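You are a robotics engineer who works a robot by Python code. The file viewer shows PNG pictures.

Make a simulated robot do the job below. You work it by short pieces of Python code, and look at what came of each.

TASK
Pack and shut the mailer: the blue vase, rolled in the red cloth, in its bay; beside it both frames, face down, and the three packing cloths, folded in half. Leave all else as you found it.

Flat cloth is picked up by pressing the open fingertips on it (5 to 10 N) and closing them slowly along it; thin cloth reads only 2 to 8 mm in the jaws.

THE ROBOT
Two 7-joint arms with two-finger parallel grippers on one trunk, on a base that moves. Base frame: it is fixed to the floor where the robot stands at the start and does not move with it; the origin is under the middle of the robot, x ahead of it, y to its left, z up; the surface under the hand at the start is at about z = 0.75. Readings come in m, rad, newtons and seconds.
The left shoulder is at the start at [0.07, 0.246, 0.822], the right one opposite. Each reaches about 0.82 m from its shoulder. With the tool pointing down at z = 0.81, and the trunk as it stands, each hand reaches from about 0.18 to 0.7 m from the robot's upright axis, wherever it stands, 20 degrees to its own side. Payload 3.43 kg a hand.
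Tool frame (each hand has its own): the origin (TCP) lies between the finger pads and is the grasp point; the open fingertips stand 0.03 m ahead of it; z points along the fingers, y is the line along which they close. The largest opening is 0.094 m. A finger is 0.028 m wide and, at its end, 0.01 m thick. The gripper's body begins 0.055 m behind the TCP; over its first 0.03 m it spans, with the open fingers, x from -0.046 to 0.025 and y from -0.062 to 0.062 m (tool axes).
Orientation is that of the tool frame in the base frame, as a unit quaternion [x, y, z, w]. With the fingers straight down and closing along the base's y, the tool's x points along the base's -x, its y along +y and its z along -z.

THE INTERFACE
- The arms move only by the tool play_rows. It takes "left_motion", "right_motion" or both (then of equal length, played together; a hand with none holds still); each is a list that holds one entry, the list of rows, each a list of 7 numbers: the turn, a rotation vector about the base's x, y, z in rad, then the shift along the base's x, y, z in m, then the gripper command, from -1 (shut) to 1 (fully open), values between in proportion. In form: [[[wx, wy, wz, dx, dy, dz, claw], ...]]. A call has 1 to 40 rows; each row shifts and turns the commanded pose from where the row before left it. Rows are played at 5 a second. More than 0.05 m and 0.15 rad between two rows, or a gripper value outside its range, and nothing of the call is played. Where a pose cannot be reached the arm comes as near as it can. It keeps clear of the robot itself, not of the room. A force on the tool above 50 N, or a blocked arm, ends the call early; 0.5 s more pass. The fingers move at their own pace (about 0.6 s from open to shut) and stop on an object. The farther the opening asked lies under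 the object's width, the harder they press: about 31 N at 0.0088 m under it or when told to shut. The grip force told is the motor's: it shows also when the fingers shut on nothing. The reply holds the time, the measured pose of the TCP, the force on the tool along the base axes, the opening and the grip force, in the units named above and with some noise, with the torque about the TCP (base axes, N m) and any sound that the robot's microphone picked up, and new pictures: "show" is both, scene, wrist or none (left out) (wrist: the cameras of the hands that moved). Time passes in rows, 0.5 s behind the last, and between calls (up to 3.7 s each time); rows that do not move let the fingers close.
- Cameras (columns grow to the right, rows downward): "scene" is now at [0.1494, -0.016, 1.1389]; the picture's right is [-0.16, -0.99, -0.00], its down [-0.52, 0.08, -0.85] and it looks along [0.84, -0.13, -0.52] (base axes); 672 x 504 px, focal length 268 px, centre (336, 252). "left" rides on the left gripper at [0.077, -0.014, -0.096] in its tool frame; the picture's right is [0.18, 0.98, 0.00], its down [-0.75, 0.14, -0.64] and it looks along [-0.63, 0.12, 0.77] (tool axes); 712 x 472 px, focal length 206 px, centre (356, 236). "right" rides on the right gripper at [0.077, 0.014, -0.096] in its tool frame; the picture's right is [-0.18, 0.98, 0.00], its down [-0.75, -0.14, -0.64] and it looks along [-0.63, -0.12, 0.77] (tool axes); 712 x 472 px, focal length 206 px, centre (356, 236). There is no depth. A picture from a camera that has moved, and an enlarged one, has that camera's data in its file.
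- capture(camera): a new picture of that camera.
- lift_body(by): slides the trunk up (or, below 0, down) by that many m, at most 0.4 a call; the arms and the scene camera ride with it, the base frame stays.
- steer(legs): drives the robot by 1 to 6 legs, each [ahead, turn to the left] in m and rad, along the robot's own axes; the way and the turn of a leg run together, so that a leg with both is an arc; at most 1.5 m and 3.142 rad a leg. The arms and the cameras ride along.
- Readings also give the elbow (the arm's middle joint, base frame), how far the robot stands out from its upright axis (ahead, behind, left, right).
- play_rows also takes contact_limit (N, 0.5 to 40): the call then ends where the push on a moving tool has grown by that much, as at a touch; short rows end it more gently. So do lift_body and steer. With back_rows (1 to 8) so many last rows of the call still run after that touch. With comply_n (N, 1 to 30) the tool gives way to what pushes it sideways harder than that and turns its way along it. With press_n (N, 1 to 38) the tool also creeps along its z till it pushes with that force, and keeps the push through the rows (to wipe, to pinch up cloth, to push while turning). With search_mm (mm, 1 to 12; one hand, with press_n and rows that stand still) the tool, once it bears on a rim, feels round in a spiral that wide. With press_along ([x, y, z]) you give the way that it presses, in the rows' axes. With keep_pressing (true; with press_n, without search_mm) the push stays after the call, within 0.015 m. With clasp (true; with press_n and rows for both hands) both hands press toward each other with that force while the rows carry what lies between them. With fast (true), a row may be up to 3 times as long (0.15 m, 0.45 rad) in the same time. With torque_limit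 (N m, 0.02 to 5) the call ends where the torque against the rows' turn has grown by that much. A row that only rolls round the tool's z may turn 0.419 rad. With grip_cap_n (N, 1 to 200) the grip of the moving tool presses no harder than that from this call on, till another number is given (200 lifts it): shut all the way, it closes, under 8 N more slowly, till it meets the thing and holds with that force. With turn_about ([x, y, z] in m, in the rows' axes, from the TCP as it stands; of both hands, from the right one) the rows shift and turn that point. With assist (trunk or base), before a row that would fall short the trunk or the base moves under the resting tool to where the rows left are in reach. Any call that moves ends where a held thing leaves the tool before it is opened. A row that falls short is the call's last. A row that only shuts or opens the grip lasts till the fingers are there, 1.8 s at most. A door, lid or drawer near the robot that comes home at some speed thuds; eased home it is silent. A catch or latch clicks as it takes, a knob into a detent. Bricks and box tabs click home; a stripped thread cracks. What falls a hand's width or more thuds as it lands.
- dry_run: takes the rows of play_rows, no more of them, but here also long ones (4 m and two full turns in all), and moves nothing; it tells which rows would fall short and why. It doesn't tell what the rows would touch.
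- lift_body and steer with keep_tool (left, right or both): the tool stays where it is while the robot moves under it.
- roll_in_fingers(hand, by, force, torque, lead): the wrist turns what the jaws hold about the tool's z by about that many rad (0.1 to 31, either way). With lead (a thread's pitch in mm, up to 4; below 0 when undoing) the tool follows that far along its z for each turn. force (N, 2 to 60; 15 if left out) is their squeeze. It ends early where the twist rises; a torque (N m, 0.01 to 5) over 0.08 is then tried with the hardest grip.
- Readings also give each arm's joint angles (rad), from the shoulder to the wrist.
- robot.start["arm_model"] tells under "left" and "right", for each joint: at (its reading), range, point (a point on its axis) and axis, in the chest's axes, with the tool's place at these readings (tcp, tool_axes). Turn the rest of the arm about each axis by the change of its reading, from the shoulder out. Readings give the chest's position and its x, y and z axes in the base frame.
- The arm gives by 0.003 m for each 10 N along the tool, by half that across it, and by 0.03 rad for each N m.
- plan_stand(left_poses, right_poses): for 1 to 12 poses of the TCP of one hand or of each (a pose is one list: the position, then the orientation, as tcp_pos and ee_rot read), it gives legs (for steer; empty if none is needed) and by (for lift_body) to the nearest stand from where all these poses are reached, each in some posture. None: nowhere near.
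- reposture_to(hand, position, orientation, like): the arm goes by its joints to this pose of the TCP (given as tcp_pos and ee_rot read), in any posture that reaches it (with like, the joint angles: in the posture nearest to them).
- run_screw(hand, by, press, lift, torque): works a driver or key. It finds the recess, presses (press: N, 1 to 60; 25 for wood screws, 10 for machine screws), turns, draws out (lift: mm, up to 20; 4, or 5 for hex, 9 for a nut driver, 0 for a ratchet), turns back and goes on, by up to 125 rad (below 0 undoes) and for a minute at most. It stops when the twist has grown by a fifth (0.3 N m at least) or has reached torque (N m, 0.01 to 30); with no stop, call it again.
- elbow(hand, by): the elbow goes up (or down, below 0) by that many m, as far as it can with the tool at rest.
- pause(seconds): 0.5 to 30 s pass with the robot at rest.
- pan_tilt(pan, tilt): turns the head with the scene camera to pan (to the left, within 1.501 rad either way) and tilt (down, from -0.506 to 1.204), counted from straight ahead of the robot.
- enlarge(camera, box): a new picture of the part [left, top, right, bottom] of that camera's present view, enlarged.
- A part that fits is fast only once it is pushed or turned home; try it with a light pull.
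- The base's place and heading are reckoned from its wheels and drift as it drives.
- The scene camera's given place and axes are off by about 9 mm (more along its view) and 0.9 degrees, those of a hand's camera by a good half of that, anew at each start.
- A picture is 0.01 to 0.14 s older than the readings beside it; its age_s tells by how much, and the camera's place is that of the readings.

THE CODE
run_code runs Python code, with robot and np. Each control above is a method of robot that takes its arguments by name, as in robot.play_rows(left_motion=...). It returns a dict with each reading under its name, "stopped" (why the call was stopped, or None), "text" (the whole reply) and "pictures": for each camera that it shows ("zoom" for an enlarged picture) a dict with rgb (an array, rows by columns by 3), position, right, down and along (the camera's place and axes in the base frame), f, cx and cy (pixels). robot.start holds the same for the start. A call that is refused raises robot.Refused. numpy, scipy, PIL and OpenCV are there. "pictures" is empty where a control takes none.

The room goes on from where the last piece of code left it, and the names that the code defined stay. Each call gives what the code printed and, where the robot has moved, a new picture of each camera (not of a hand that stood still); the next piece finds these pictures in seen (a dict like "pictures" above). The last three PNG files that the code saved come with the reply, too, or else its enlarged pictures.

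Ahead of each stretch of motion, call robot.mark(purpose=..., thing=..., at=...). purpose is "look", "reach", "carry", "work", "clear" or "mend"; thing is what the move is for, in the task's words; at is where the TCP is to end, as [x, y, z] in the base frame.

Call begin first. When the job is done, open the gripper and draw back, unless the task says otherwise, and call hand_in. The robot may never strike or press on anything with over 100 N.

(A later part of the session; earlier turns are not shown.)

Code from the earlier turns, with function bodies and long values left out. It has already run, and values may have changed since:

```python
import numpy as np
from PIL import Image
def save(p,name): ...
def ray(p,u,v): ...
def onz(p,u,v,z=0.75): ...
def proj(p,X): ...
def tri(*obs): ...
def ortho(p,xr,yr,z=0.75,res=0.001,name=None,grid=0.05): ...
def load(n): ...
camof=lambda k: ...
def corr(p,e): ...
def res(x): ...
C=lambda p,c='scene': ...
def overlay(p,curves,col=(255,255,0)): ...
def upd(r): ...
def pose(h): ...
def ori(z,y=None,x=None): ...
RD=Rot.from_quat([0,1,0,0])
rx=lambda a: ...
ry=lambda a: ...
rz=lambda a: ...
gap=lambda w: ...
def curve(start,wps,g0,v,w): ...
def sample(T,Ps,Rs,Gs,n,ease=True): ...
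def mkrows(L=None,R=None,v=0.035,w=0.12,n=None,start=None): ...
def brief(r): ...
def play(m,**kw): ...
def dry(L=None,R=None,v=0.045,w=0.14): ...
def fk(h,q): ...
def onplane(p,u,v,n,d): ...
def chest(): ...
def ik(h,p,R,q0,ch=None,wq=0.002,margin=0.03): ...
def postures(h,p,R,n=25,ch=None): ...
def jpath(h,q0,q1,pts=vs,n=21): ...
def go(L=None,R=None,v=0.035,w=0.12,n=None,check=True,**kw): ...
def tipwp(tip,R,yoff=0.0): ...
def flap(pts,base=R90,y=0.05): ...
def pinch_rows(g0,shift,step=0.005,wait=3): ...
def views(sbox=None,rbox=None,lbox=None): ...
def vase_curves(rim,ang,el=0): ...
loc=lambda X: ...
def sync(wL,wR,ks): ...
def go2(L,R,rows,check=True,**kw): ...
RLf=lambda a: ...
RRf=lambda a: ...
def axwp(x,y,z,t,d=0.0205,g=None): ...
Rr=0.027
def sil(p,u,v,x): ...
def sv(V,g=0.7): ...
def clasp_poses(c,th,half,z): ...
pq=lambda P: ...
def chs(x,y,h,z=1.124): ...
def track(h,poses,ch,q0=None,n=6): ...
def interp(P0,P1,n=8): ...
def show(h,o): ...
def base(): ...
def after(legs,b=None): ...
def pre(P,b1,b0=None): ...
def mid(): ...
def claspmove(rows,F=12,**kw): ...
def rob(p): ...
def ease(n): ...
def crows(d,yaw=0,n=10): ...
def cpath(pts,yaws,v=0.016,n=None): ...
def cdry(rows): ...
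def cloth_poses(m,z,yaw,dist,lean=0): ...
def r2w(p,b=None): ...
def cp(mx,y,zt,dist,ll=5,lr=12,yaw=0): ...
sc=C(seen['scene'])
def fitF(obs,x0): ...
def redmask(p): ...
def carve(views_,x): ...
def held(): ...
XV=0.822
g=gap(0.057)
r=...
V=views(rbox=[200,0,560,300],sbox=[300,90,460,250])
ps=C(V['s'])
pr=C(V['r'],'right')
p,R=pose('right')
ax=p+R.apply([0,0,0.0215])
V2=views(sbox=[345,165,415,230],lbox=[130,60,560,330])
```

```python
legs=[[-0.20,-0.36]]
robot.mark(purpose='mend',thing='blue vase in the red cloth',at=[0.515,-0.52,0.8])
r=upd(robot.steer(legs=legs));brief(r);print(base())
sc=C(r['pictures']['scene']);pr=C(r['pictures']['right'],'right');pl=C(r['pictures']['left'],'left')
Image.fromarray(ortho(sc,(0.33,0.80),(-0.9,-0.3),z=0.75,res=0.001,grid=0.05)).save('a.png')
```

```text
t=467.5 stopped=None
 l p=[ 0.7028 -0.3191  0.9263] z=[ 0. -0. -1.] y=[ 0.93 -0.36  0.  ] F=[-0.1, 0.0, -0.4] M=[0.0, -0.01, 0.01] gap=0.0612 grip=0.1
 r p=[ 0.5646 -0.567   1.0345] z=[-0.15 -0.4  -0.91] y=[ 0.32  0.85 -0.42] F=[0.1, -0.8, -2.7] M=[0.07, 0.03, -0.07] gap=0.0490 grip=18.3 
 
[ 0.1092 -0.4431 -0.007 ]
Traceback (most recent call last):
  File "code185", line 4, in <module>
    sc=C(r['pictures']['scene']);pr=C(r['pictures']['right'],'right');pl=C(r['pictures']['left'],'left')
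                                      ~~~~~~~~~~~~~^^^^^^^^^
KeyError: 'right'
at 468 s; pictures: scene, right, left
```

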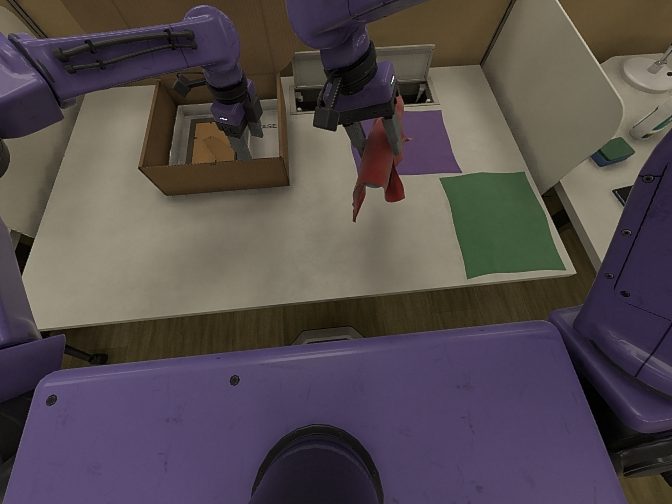

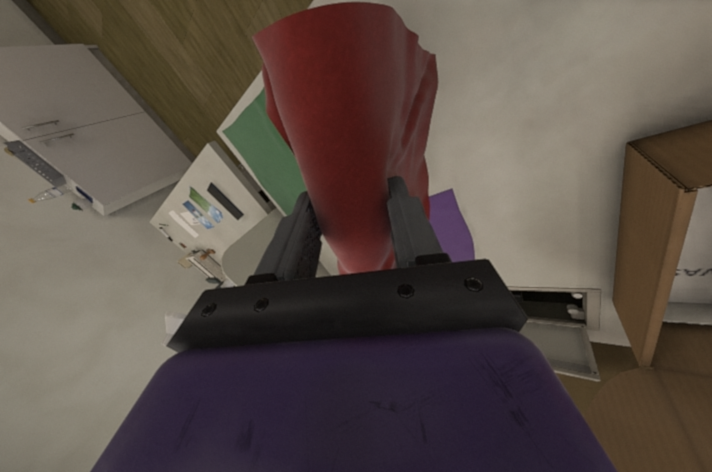

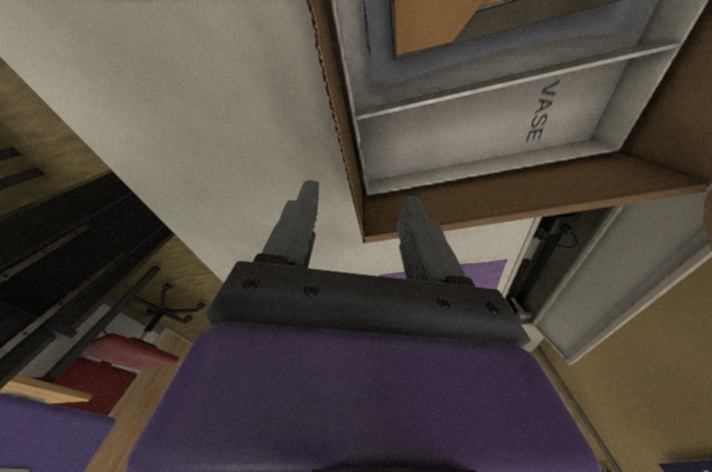

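```python
X0_=0.515
wp=[axwp(0.535,-0.635,0.965,-28,0.0215,-1),axwp(X0_,-0.672,0.905,-30,0.0215,-1),axwp(X0_,-0.637,0.876,-31,0.0215,-1)+(0.016,),axwp(X0_,-0.582,0.826,-33,0.0215,-1)+(0.018,),axwp(X0_,-0.535,0.792,-34,0.0215,-1)+(0.014,),axwp(X0_,-0.529,0.7835,-34,0.0215,-1)+(0.005,)]
r=go(R=wp,v=0.025,w=0.08)
V=views(rbox=[150,0,560,300],sbox=[320,170,450,290]);sv(V)
```

```text
t=473.6 stopped=None
 l p=[ 0.7036 -0.3193  0.9257] z=[ 0. -0. -1.] y=[ 0.93 -0.36  0.  ] F=[0.0, -0.1, -0.4] M=[0.0, 0.0, 0.0] gap=0.0612 grip=0.0
 r p=[ 0.5156 -0.5169  0.8015] z=[-0.   -0.56 -0.83] y=[ 0.    0.83 -0.56] F=[1.4, -0.3, -3.6] M=[-0.09, 0.17, -0.14] gap=0.0484 grip=18.5 
 right joints allow a turn about the tool's z of: [0.524, -5.585]
at 474 s; pictures: scene, right, sz.png, rz.png
```

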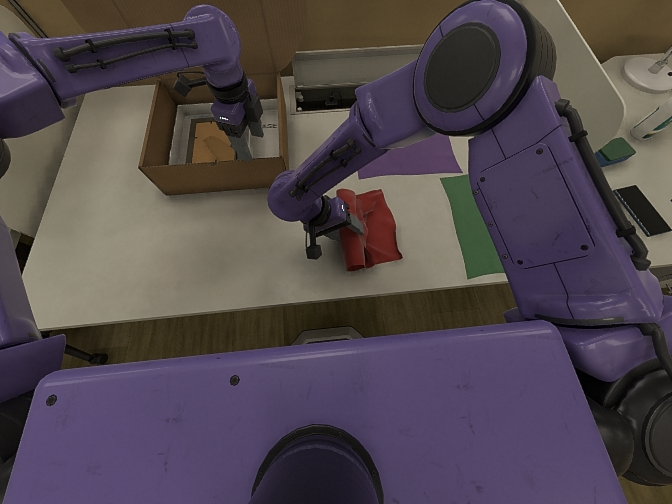

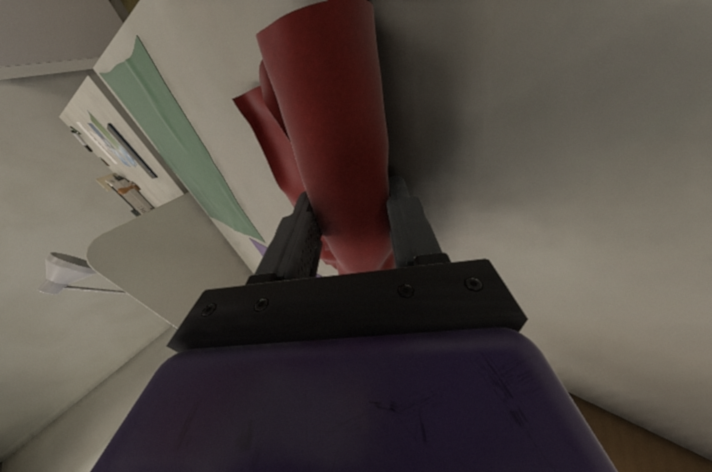

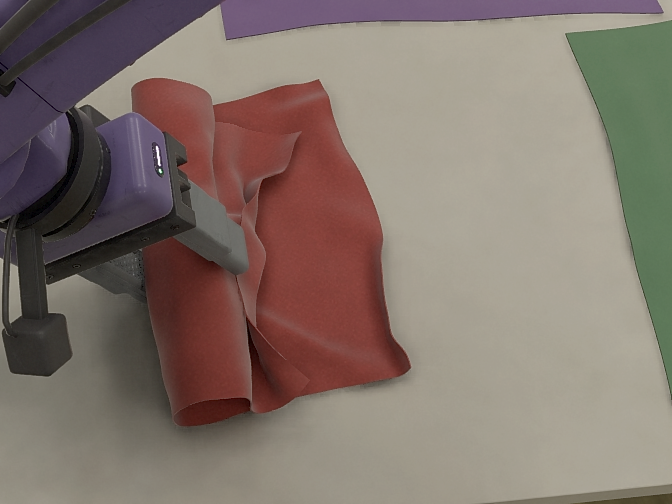

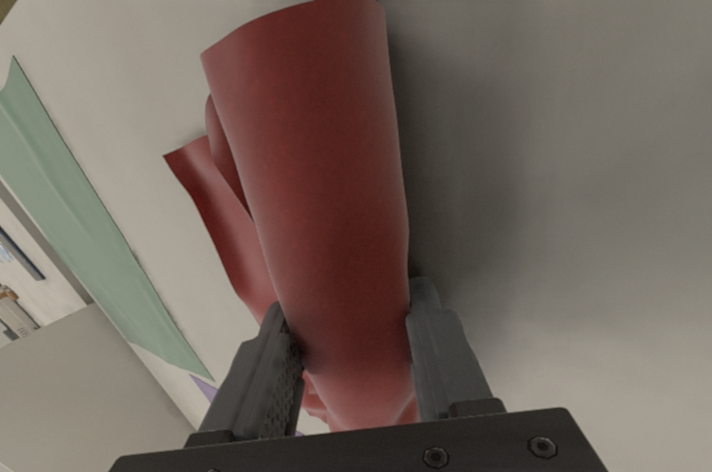

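```python
def stroke(ya,t0=-33,t1=36):
    ts=np.linspace(t0,t1,5)[1:];zs=(0.7795,0.7802,0.781,0.782)
    return go(R=[axwp(X0_,ya-Rr*np.radians(t-t0),z,t,0.0215,-1) for t,z in zip(ts,zs)],v=0.015,w=0.11)
def swing():
    p,R=pose('right');ya=(p+R.apply([0,0,0.0215]))[1]
    go(R=[axwp(X0_,ya,0.782,29,0.023,gap(0.056)),axwp(X0_,ya,0.780,12,0.032,gap(0.074)),axwp(X0_,ya,0.779,-18,0.032,gap(0.076)),axwp(X0_,ya,0.7795,-32,0.024,gap(0.064))],v=0.015,w=0.13)
    return ya
robot.mark(purpose='work',thing='blue vase in the red cloth',at=list(map(float,axwp(X0_,-0.562,0.782,36,0.0215)[0])))
r=stroke(-0.529,-34)
V0=views(sbox=[320,170,450,290]);Image.fromarray(np.asarray(V0['s']['rgb']).astype(np.uint8)).save('a.png')
ya=swing();print(ya)
V=views(rbox=[150,0,560,300],sbox=[320,170,450,290]);sv(V)
```

```text
t=476.9 stopped=None
 l p=[ 0.7037 -0.3193  0.9253] z=[ 0. -0. -1.] y=[ 0.93 -0.36  0.  ] F=[-0.2, 0.1, -0.2] M=[0.01, -0.04, 0.02] gap=0.0612 grip=0.0
 r p=[ 0.5152 -0.5749  0.7994] z=[ 0.    0.58 -0.81] y=[-0.    0.81  0.58] F=[0.1, -1.2, 2.4] M=[-0.06, 0.01, 0.02] gap=0.0487 grip=19.6 
 right joints allow a turn about the tool's z of: [4.014, -4.014]
t=479.9 stopped=None
 l p=[ 0.7035 -0.3194  0.9258] z=[ 0. -0. -1.] y=[ 0.93 -0.36  0.  ] F=[-0.3, 0.0, -0.5] M=[0.01, -0.04, 0.02] gap=0.0612 grip=0.1
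 r p=[ 0.5154 -0.5491  0.7998] z=[-0.   -0.52 -0.85] y=[ 0.    0.85 -0.52] F=[1.1, 0.2, -1.5] M=[-0.1, 0.12, -0.12] gap=0.0640 grip=0.1 
 right joints allow a turn about the tool's z of: [1.047, -5.585]
-0.5623395707195384
at 480 s; pictures: scene, right, a.png, sz.png, rz.png
```

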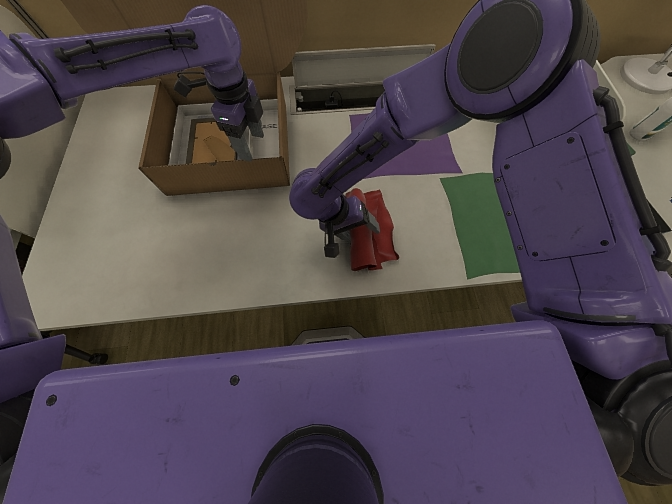

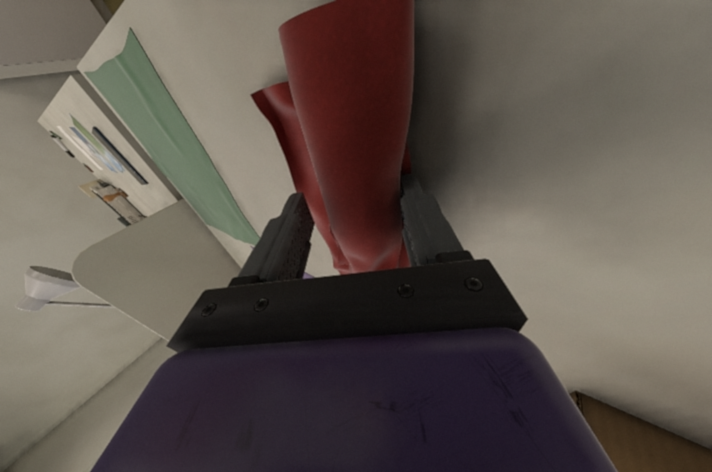

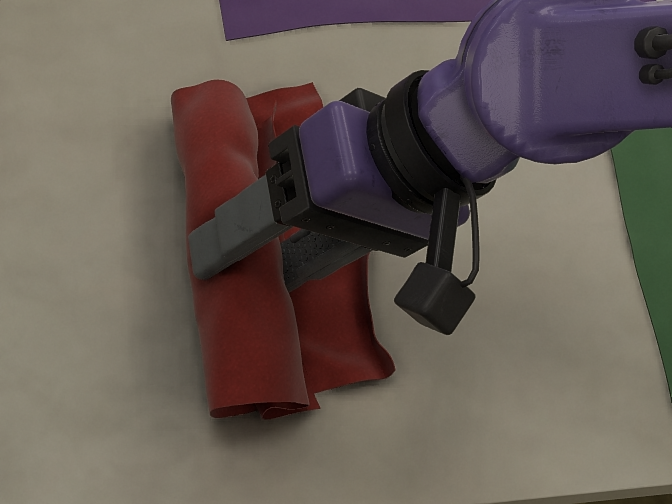

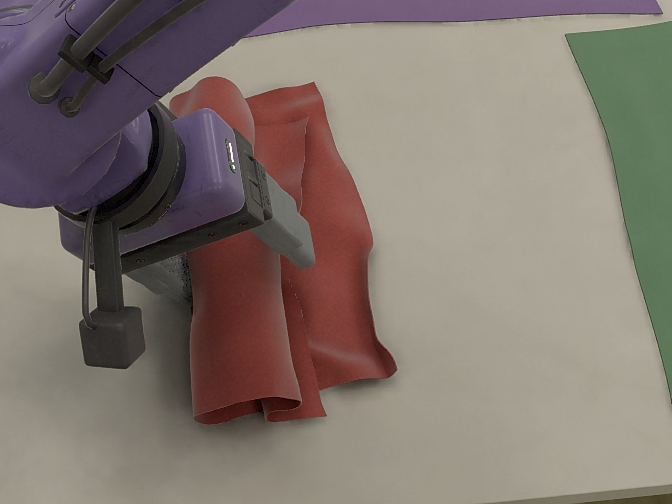

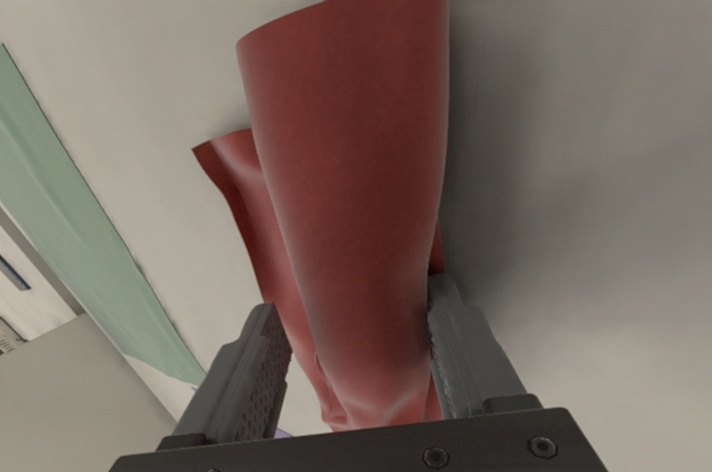

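```python
def grip(ya):
    go(R=[axwp(X0_,ya,0.779,-33,0.0215,gap(0.056))],n=2,check=False)
    r=play({'right_motion':[[[0,0,0,0,0,0,-1]]*2]},grip_cap_n=22);return 0.044<r['right_finger_gap']<0.057
ya+=0.005
robot.mark(purpose='work',thing='blue vase in the red cloth',at=list(map(float,axwp(X0_,ya-0.033,0.782,36,0.0215)[0])))
if grip(ya):
    r=stroke(ya)
    V0=views(sbox=[320,170,450,290]);Image.fromarray(np.asarray(V0['s']['rgb']).astype(np.uint8)).save('a.png')
    ya=swing();print(ya)
V=views(rbox=[150,0,560,300],sbox=[320,170,450,290]);sv(V)
```

```text
t=480.8 stopped=None
 l p=[ 0.7033 -0.3193  0.9256] z=[ 0. -0. -1.] y=[ 0.93 -0.36  0.  ] F=[0.0, 0.1, -0.7] M=[0.0, -0.01, 0.02] gap=0.0612 grip=0.1
 r p=[ 0.5145 -0.5456  0.7968] z=[-0.   -0.55 -0.84] y=[-0.01  0.84 -0.55] F=[0.6, -0.3, -1.4] M=[-0.1, 0.06, -0.09] gap=0.0559 grip=0.1 
 right joints allow a turn about the tool's z of: [0.873, -5.585]
t=481.8 stopped=None
 l p=[ 0.7034 -0.3193  0.9257] z=[ 0. -0. -1.] y=[ 0.93 -0.36  0.  ] F=[0.0, 0.3, -0.7] M=[-0.02, -0.01, 0.01] gap=0.0612 grip=0.1
 r p=[ 0.5144 -0.5454  0.7969] z=[-0.   -0.55 -0.84] y=[-0.    0.84 -0.55] F=[1.0, -0.3, -1.4] M=[-0.15, 0.11, -0.13] gap=0.0483 grip=18.1 
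 right joints allow a turn about the tool's z of: [0.873, -5.585]
t=485.1 stopped=None
 l p=[ 0.7036 -0.3194  0.9257] z=[ 0. -0. -1.] y=[ 0.93 -0.36  0.  ] F=[0.3, 0.4, -0.2] M=[-0.05, 0.05, 0.03] gap=0.0612 grip=0.1
 r p=[ 0.5148 -0.6028  0.7991] z=[ 0.    0.59 -0.81] y=[0.   0.81 0.59] F=[0.3, -0.3, -0.3] M=[-0.08, -0.01, 0.0] gap=0.0482 grip=18.3 
 right joints allow a turn about the tool's z of: [4.014, -3.84]
t=487.9 stopped=None
 l p=[ 0.7035 -0.3194  0.9257] z=[ 0. -0. -1.] y=[ 0.93 -0.36  0.  ] F=[0.0, 0.1, -0.6] M=[-0.01, -0.01, 0.01] gap=0.0612 grip=0.2
 r p=[ 0.5156 -0.5769  0.8003] z=[-0.   -0.53 -0.85] y=[ 0.    0.85 -0.53] F=[0.9, 0.1, -1.5] M=[-0.09, 0.1, -0.11] gap=0.0639 grip=0.0 
 right joints allow a turn about the tool's z of: [1.222, -5.585]
-0.5901295862181323
at 488 s; pictures: scene, right, a.png, sz.png, rz.png
```

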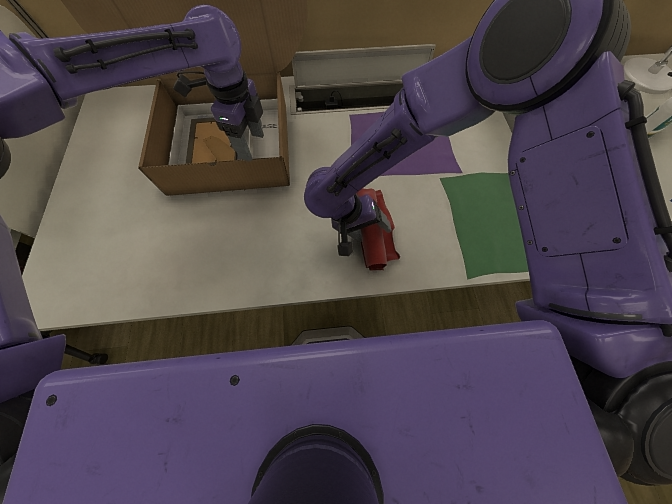

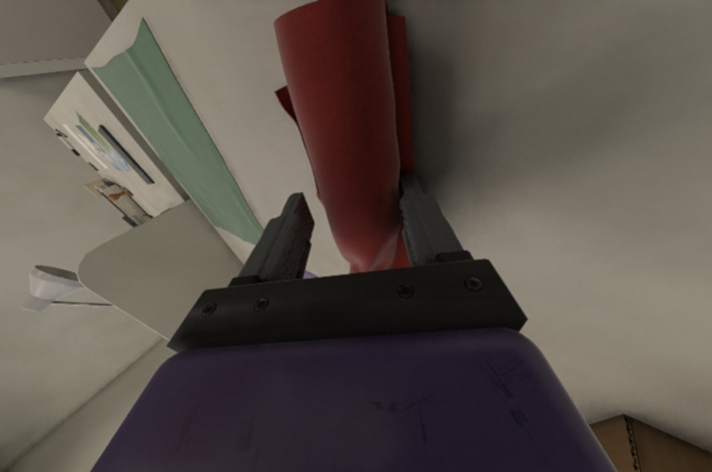

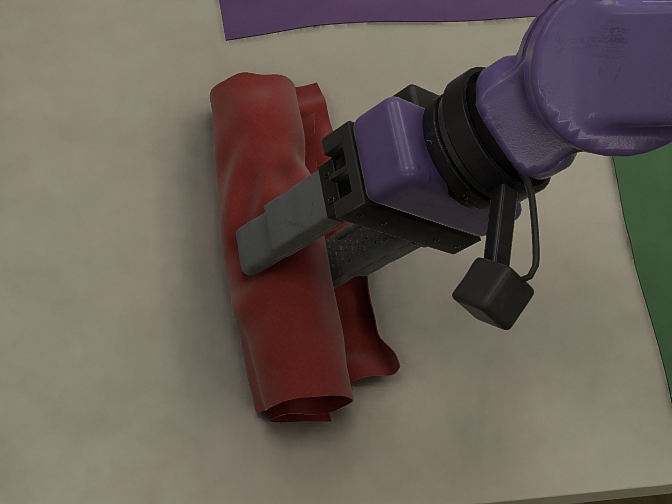

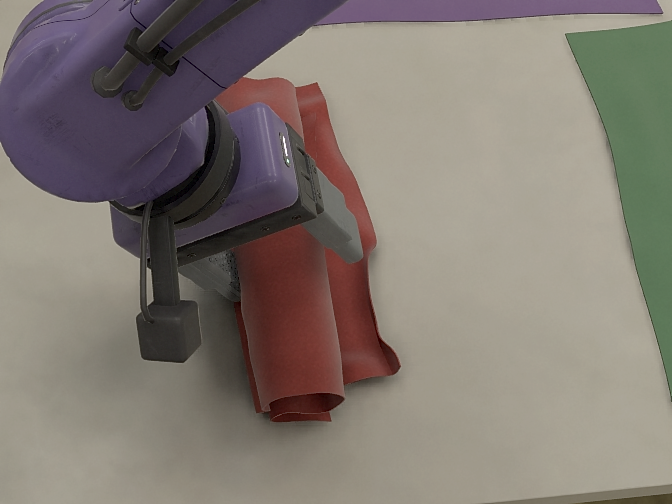

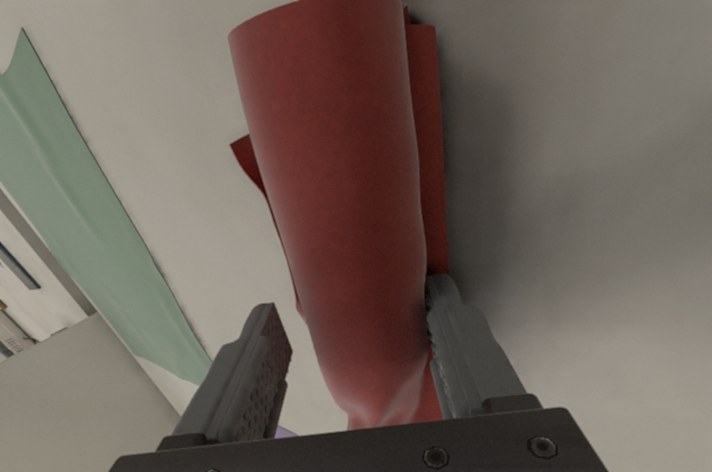

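```python
ya+=0.004
robot.mark(purpose='work',thing='blue vase in the red cloth',at=list(map(float,axwp(X0_,ya-0.033,0.782,36,0.0215)[0])))
if grip(ya):
    r=stroke(ya)
V=views(rbox=[150,0,560,300],sbox=[345,180,435,280]);sv(V)
```

```text
t=488.6 stopped=None
 l p=[ 0.7034 -0.3191  0.9257] z=[ 0. -0. -1.] y=[ 0.93 -0.36  0.  ] F=[0.1, 0.2, 0.0] M=[-0.02, 0.01, 0.01] gap=0.0612 grip=0.1
 r p=[ 0.5145 -0.5751  0.7973] z=[-0.   -0.54 -0.84] y=[-0.01  0.84 -0.54] F=[1.2, 0.3, -1.3] M=[-0.11, 0.11, -0.12] gap=0.0558 grip=0.1 
 right joints allow a turn about the tool's z of: [1.222, -5.585]
t=489.4 stopped=None
 l p=[ 0.7034 -0.3193  0.9257] z=[ 0. -0. -1.] y=[ 0.93 -0.36  0.  ] F=[-0.3, -0.1, -0.3] M=[0.03, -0.03, 0.01] gap=0.0612 grip=0.0
 r p=[ 0.5145 -0.5751  0.7969] z=[-0.   -0.54 -0.84] y=[-0.01  0.84 -0.54] F=[0.7, 0.0, -2.1] M=[-0.12, 0.11, -0.11] gap=0.0492 grip=20.2 
 right joints allow a turn about the tool's z of: [1.222, -5.585]
t=492.5 stopped=None
 l p=[ 0.7036 -0.3194  0.9257] z=[ 0. -0. -1.] y=[ 0.93 -0.36  0.  ] F=[-0.1, 0.0, -0.3] M=[0.02, 0.0, 0.01] gap=0.0612 grip=0.1
 r p=[ 0.515  -0.631   0.7992] z=[ 0.    0.58 -0.81] y=[0.   0.81 0.58] F=[0.7, 0.1, -0.6] M=[-0.12, 0.05, 0.02] gap=0.0485 grip=18.5 
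 right joints allow a turn about the tool's z of: [4.014, -3.665]
at 492 s; pictures: scene, right, sz.png, rz.png
```

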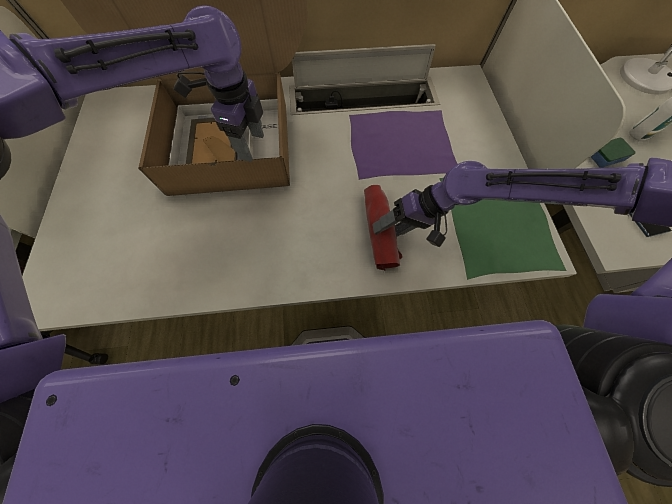

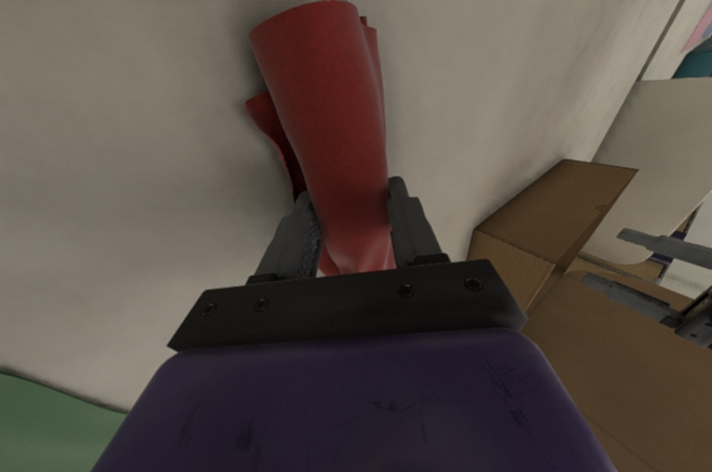

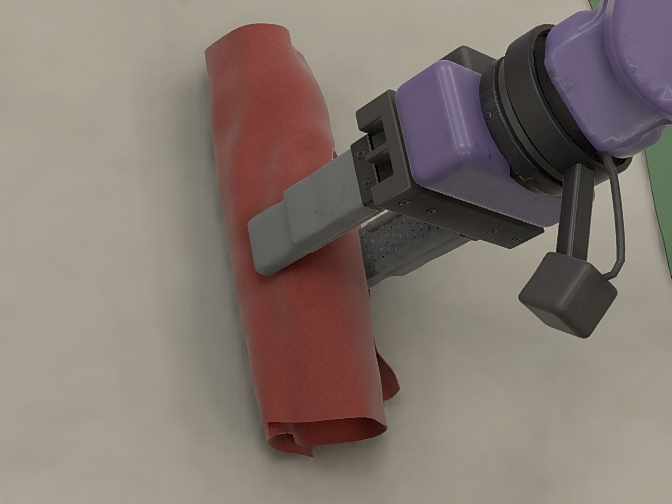

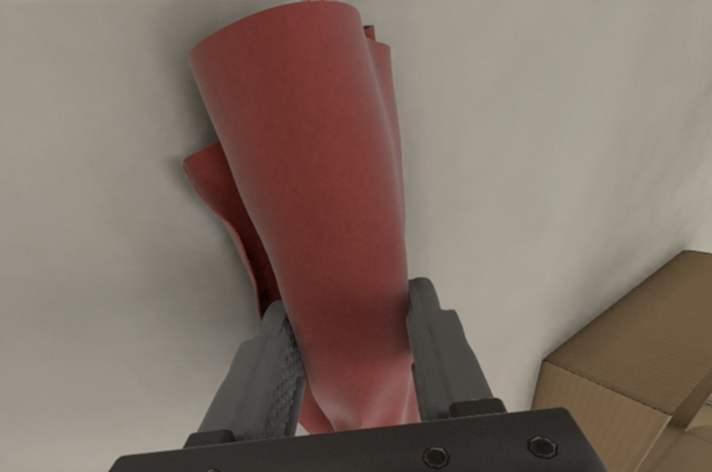

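```python
ya=swing()+0.004
robot.mark(purpose='work',thing='blue vase in the red cloth',at=list(map(float,axwp(X0_,ya-0.033,0.782,36,0.0215)[0])))
V0=views(sbox=[345,180,435,280]);Image.fromarray(np.asarray(V0['s']['rgb']).astype(np.uint8)).save('a.png')
if grip(ya):
    r=stroke(ya)
V=views(rbox=[150,0,560,300],sbox=[355,180,445,280]);sv(V)
```

```text
t=495.3 stopped=None
 l p=[ 0.7034 -0.3193  0.9258] z=[ 0. -0. -1.] y=[ 0.93 -0.36  0.  ] F=[0.1, 0.3, 0.2] M=[-0.03, 0.01, 0.01] gap=0.0612 grip=0.1
 r p=[ 0.5151 -0.6059  0.7998] z=[-0.   -0.53 -0.85] y=[ 0.    0.85 -0.53] F=[0.7, 0.5, -0.8] M=[-0.1, 0.08, -0.09] gap=0.0639 grip=0.1 
 right joints allow a turn about the tool's z of: [1.396, -5.585]
t=496.2 stopped=None
 l p=[ 0.7034 -0.3192  0.9257] z=[ 0. -0. -1.] y=[ 0.93 -0.36  0.  ] F=[-0.1, 0.6, -0.2] M=[-0.08, -0.01, 0.01] gap=0.0612 grip=0.1
 r p=[ 0.5149 -0.6025  0.7973] z=[-0.   -0.54 -0.84] y=[-0.    0.84 -0.54] F=[0.9, 0.1, -1.1] M=[-0.1, 0.11, -0.11] gap=0.0557 grip=0.0 
 right joints allow a turn about the tool's z of: [1.396, -5.585]
t=497.2 stopped=None
 l p=[ 0.7032 -0.3193  0.9259] z=[ 0. -0. -1.] y=[ 0.93 -0.36  0.  ] F=[-0.4, -0.2, -0.1] M=[0.05, -0.05, 0.01] gap=0.0612 grip=0.1
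 r p=[ 0.515  -0.6021  0.7976] z=[-0.   -0.54 -0.84] y=[-0.    0.84 -0.54] F=[0.7, -0.9, 1.7] M=[-0.15, 0.1, -0.11] gap=0.0490 grip=18.8 
 right joints allow a turn about the tool's z of: [1.396, -5.585]
t=500.2 stopped=None
 l p=[ 0.7035 -0.3194  0.9258] z=[ 0. -0. -1.] y=[ 0.93 -0.36  0.  ] F=[-0.1, -0.1, -0.3] M=[0.03, -0.01, 0.03] gap=0.0612 grip=0.0
 r p=[ 0.5149 -0.6601  0.7983] z=[ 0.01  0.58 -0.81] y=[0.   0.81 0.58] F=[0.0, 0.2, 0.2] M=[-0.16, -0.03, -0.02] gap=0.0488 grip=17.7 
 right joints allow a turn about the tool's z of: [4.014, -3.665]
at 500 s; pictures: scene, right, a.png, sz.png, rz.png
```

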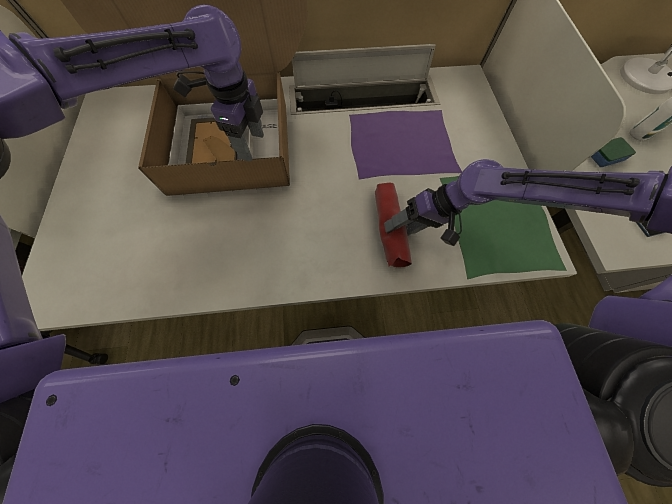

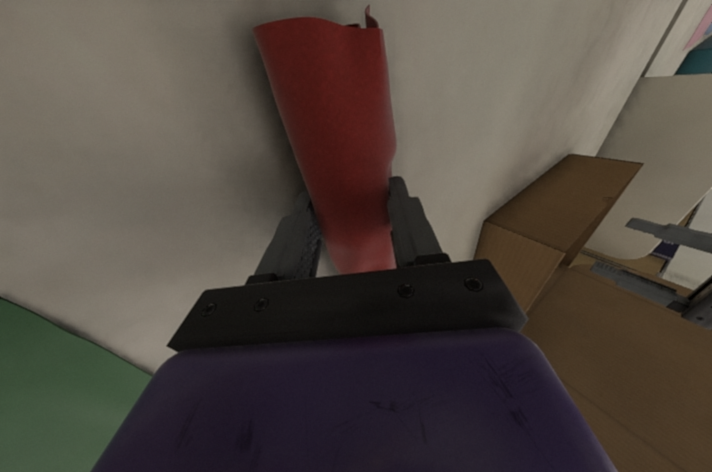

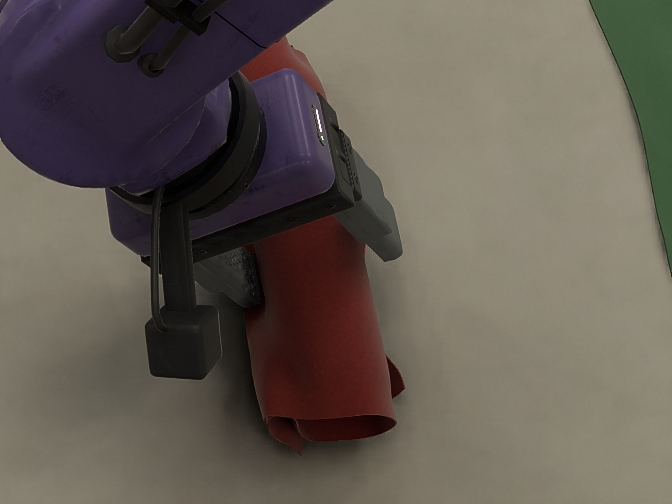

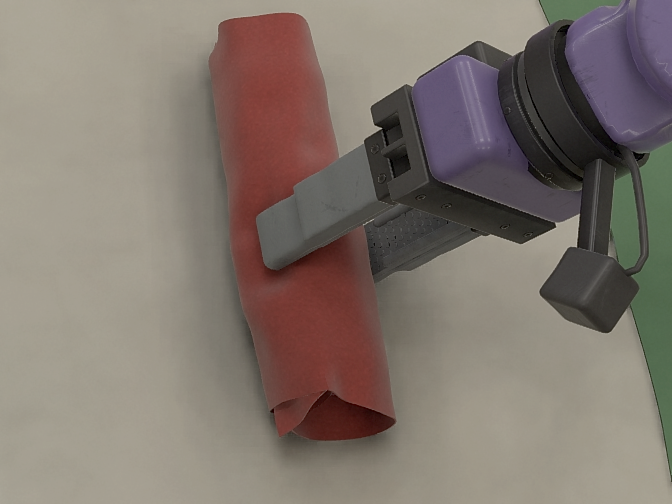

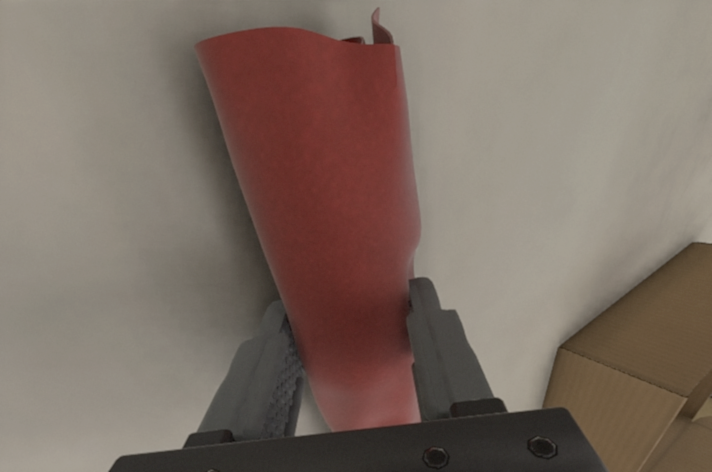

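```python
p,R=pose('right');ya=(p+R.apply([0,0,0.0215]))[1];print(ya)
robot.mark(purpose='reach',thing='blue vase rolled in the red cloth',at=list(map(float,axwp(X0_,ya+0.003,0.78,-12,0.0215)[0])))
r=go(R=[axwp(X0_,ya,0.782,29,0.023,gap(0.056)),axwp(X0_,ya,0.780,12,0.030,gap(0.072)),axwp(X0_,ya+0.002,0.779,-8,0.026,gap(0.070)),axwp(X0_,ya+0.003,0.779,-13,0.020,gap(0.060))],v=0.015,w=0.13)
r=play({'right_motion':[[[0,0,0,0,0,0,-1]]*2]},grip_cap_n=22)
if 0.044<r['right_finger_gap']<0.057:
    robot.mark(purpose='carry',thing='blue vase rolled in the red cloth',at=[0.825,-0.315,0.805])
    r=go(R=[axwp(X0_,ya+0.004,0.80,-13,0.020,-1)+(0.008,),axwp(0.54,-0.60,0.89,-12,0.020,-1),(axwp(0.56,-0.55,0.945,-10,0.020,-1)[0],rz(-12)*rx(-10)*RD,-1)],v=0.022,w=0.08)
V=views(rbox=[150,0,560,300],sbox=[320,130,440,270]);sv(V)
```

```text
-0.6475398662350421
t=502.3 stopped=None
 l p=[ 0.7034 -0.3196  0.9258] z=[ 0. -0. -1.] y=[ 0.93 -0.36  0.  ] F=[-0.1, -0.1, 0.1] M=[0.01, -0.02, 0.01] gap=0.0612 grip=0.0
 r p=[ 0.5153 -0.64    0.7994] z=[ 0.   -0.22 -0.98] y=[ 0.    0.98 -0.22] F=[0.8, -0.2, -0.6] M=[0.01, 0.1, -0.06] gap=0.0595 grip=0.1 
 right joints allow a turn about the tool's z of: [2.269, -4.712]
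t=504.1 stopped=None
 l p=[ 0.7034 -0.3192  0.9257] z=[ 0. -0. -1.] y=[ 0.93 -0.36  0.  ] F=[0.0, 0.0, -0.4] M=[0.0, 0.0, 0.02] gap=0.0612 grip=0.0
 r p=[ 0.515  -0.6393  0.7993] z=[ 0.   -0.22 -0.97] y=[ 0.    0.97 -0.22] F=[1.1, 0.6, 0.8] M=[0.02, 0.08, -0.05] gap=0.0496 grip=18.0 
 right joints allow a turn about the tool's z of: [2.269, -4.712]
t=507.0 stopped=None
 l p=[ 0.7036 -0.3193  0.9256] z=[ 0. -0. -1.] y=[ 0.93 -0.36  0.  ] F=[-0.1, 0.7, -0.3] M=[-0.08, -0.01, 0.02] gap=0.0612 grip=0.1
 r p=[ 0.5597 -0.548   0.9638] z=[-0.04 -0.16 -0.99] y=[ 0.2   0.97 -0.17] F=[0.4, 0.0, -2.2] M=[0.0, 0.05, -0.05] gap=0.0492 grip=17.1 
 right joints allow a turn about the tool's z of: [2.094, -5.585]
at 507 s; pictures: scene, right, sz.png, rz.png
```

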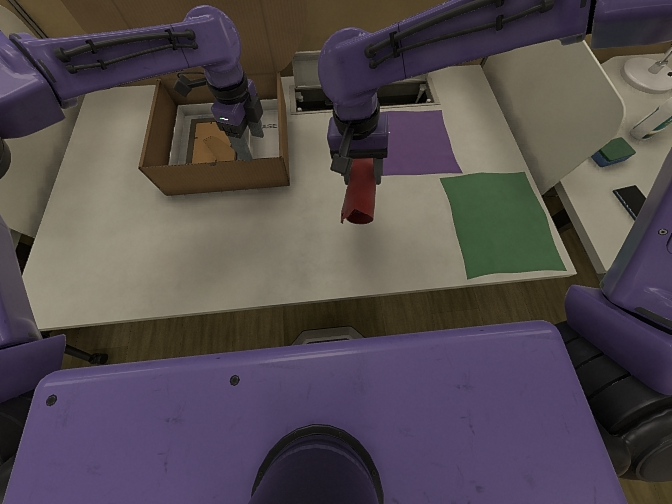

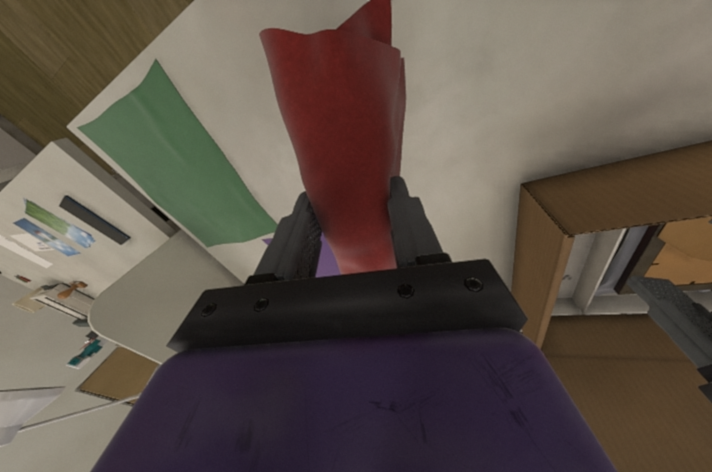

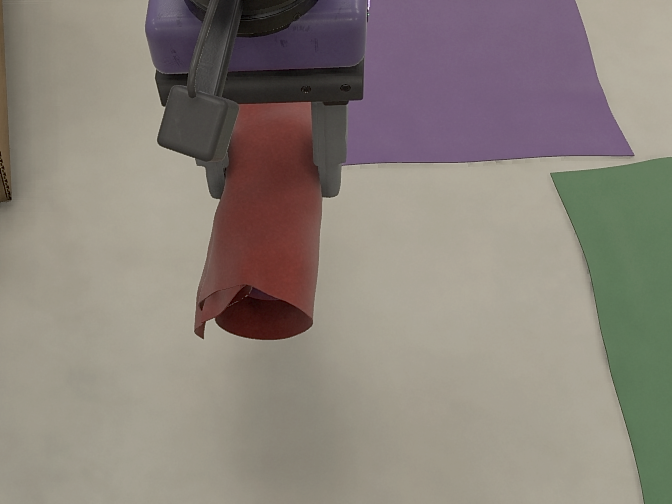

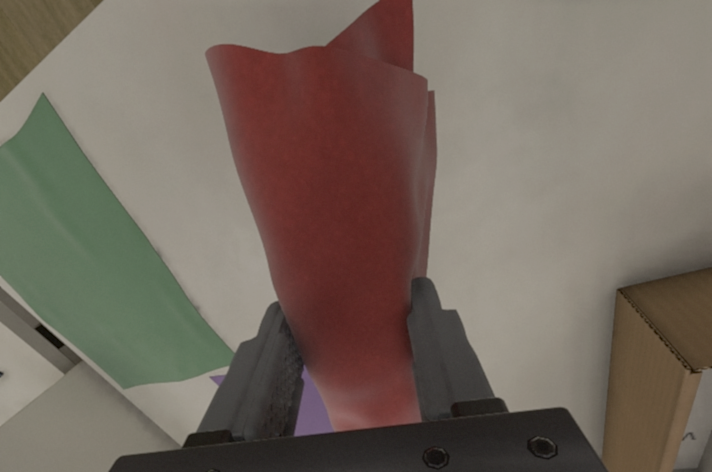

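```python
keepC={k:C(seen[k],k) for k in seen};bKeepC=base()
r=upd(robot.steer(legs=[[0.195,0.36]]));brief(r);print(base())
V=views(sbox=[290,110,420,260],rbox=[400,60,712,330],lbox=[150,30,620,300]);sv(V)
```

```text
t=514.4 stopped=None
 l p=[ 0.8098 -0.0822  0.9256] z=[ 0. -0. -1.] y=[ 1. -0.  0.] F=[0.0, 0.0, -0.4] M=[0.0, 0.0, 0.0] gap=0.0612 grip=0.1
 r p=[ 0.757 -0.347  0.964] z=[ 0.02 -0.17 -0.99] y=[-0.15  0.97 -0.17] F=[0.6, 0.6, -2.3] M=[-0.09, 0.07, -0.04] gap=0.0492 grip=16.7 
 
[ 0.2993 -0.4101  0.353 ]
at 515 s; pictures: scene, right, left, sz.png, rz.png, lz.png
```

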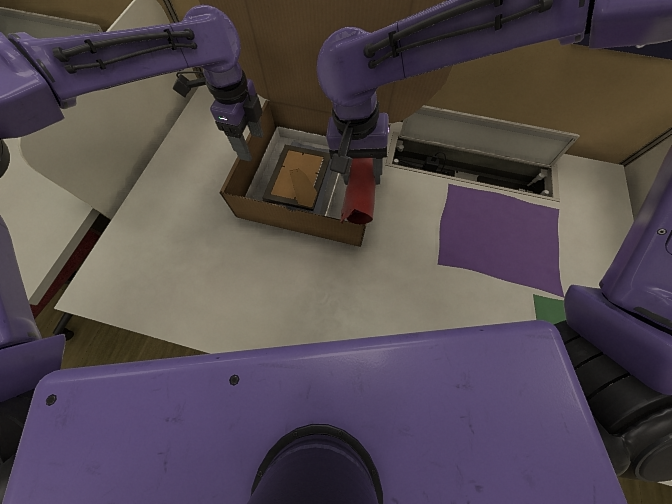

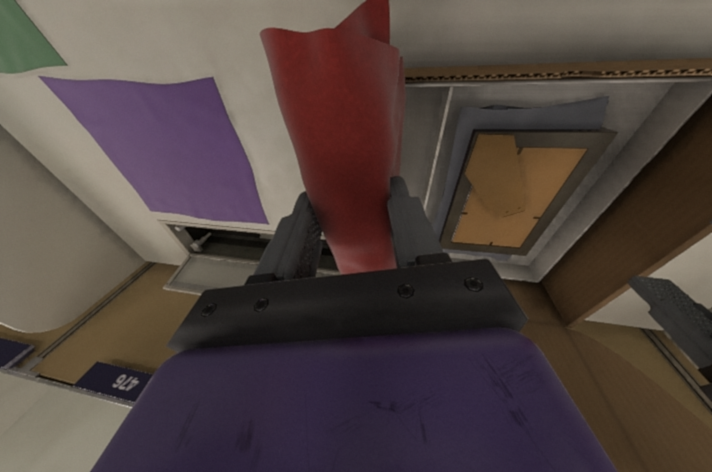

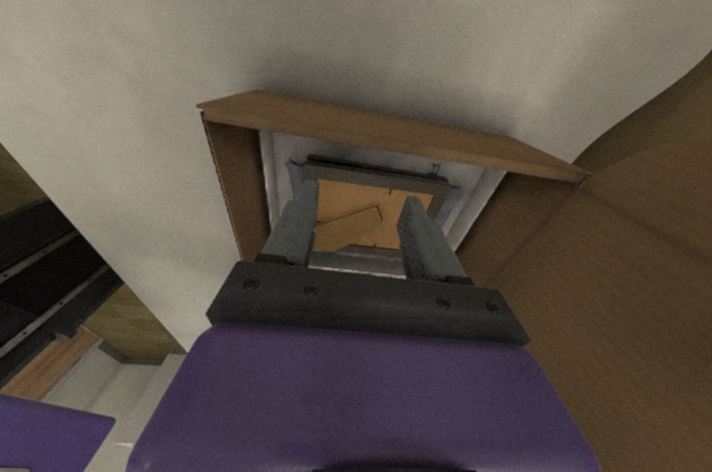

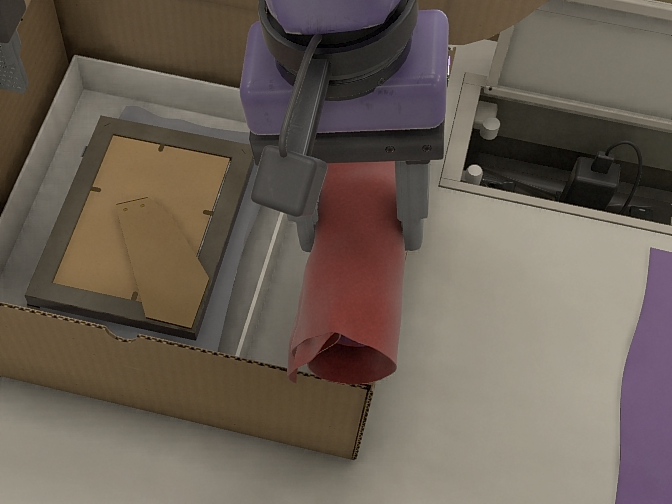

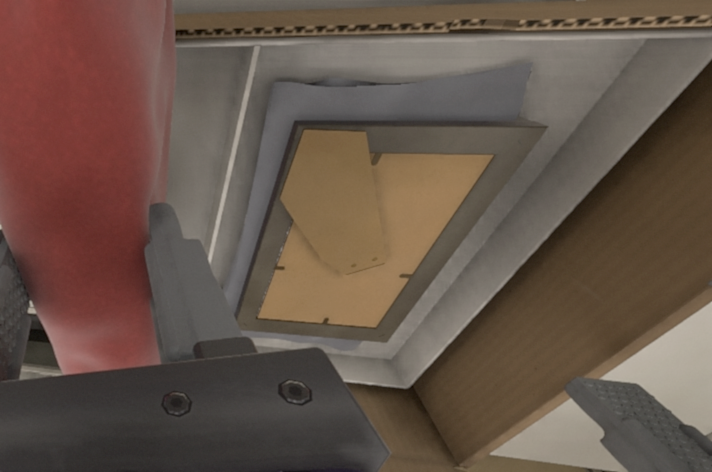

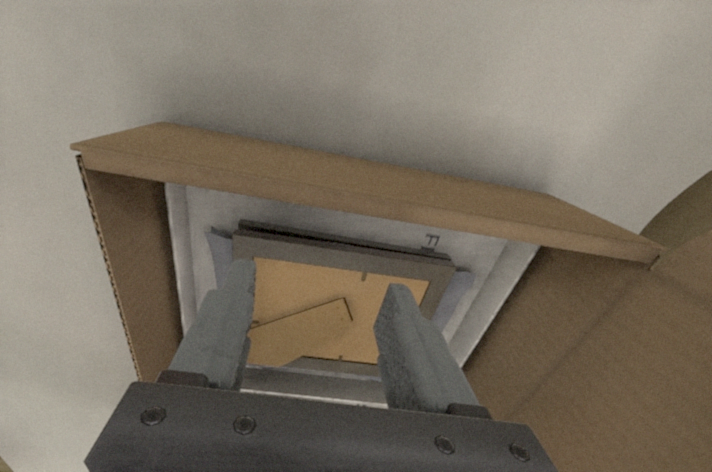

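```python
pr=C(V['r'],'right');ps=C(V['s'])
print('div',onz(pr,257,47,0.787),onz(pr,215,245,0.787),onz(ps,238,355,0.787),onz(ps,283,213,0.787),'BL',onz(pr,411,388,0.787))
p,R=pose('right');ax=p+R.apply([0,0,0.02]);print(ax,'near end',onz(ps,350,384,ax[2]-0.028),onz(ps,292,383,ax[2]-0.02),tri((ps,292,383),(C(seen['right'],'right'),392,-3)))
```

```text
div [ 0.7052 -0.2793  0.787 ] [ 0.8385 -0.2769  0.787 ] [ 0.7354 -0.2771  0.787 ] [ 0.8705 -0.2769  0.787 ] BL [ 0.9885 -0.0562  0.787 ]
[ 0.7575 -0.3503  0.9443] near end [ 0.6627 -0.3678  0.9163] [ 0.6504 -0.3362  0.9243] (array([ 0.6575, -0.3364,  0.9116]), [0.0016296095863372153, 0.0016296095863372728])
at 515 s; pictures: none, as the robot has not moved
```

```python
XV=0.828;RDb=rz(0.7)
def axb(y,z,t=-10,g=None): 
    R=RDb*rx(t)*RD;return (np.array([XV,y,z])-R.apply([0,0,0.02]),R,g)
robot.mark(purpose='carry',thing='blue vase rolled in the red cloth',at=list(map(float,axb(-0.317,0.785)[0])))
r=go(R=[(axb(-0.335,0.935)[0]-[0.015,0,0],rz(3)*rx(-10)*RD),axb(-0.326,0.88),axb(-0.326,0.812)+(0.018,),axb(-0.322,0.797)+(0.007,)],v=0.022,w=0.08)
r=go(R=[axb(-0.316,0.778)],v=0.004,contact_limit=4.5)
p,R=pose('right');print(p+R.apply([0,0,0.02]))
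V=views(rbox=[200,0,560,300],sbox=[310,130,400,240]);sv(V)
```

```text
t=518.3 stopped=None
 l p=[ 0.8092 -0.0825  0.9261] z=[ 0.01 -0.   -1.  ] y=[ 1.   -0.01  0.01] F=[-0.1, 0.3, -0.2] M=[-0.02, -0.01, 0.01] gap=0.0612 grip=0.0
 r p=[ 0.8271 -0.3181  0.8173] z=[ 0.   -0.18 -0.98] y=[-0.01  0.98 -0.18] F=[0.0, -0.1, -2.3] M=[0.0, 0.0, -0.03] gap=0.0491 grip=16.4 
 right joints allow a turn about the tool's z of: [1.92, -5.061]
t=520.0 stopped=stopped in row 6 (right hand): the force on the tool changed by as much as was asked; the commanded pose now lies on the row's line, as far along as the tool got
 l p=[ 0.8091 -0.0825  0.9261] z=[ 0.01 -0.   -1.  ] y=[ 1.   -0.01  0.01] F=[0.4, -0.3, -0.1] M=[0.04, 0.06, 0.01] gap=0.0612 grip=0.0
 r p=[ 0.8282 -0.3151  0.808 ] z=[ 0.   -0.18 -0.98] y=[-0.01  0.98 -0.18] F=[0.2, 0.1, -1.2] M=[-0.03, 0.02, 0.0] gap=0.0492 grip=16.8 
 right joints allow a turn about the tool's z of: [1.92, -4.887] | stopped in row 6 (right hand): the force on the tool changed by as much as was asked; the commanded pose now lies on the row's line, as far along as the tool got
[ 0.8282 -0.3186  0.7883]
at 520 s; pictures: scene, right, sz.png, rz.png
```

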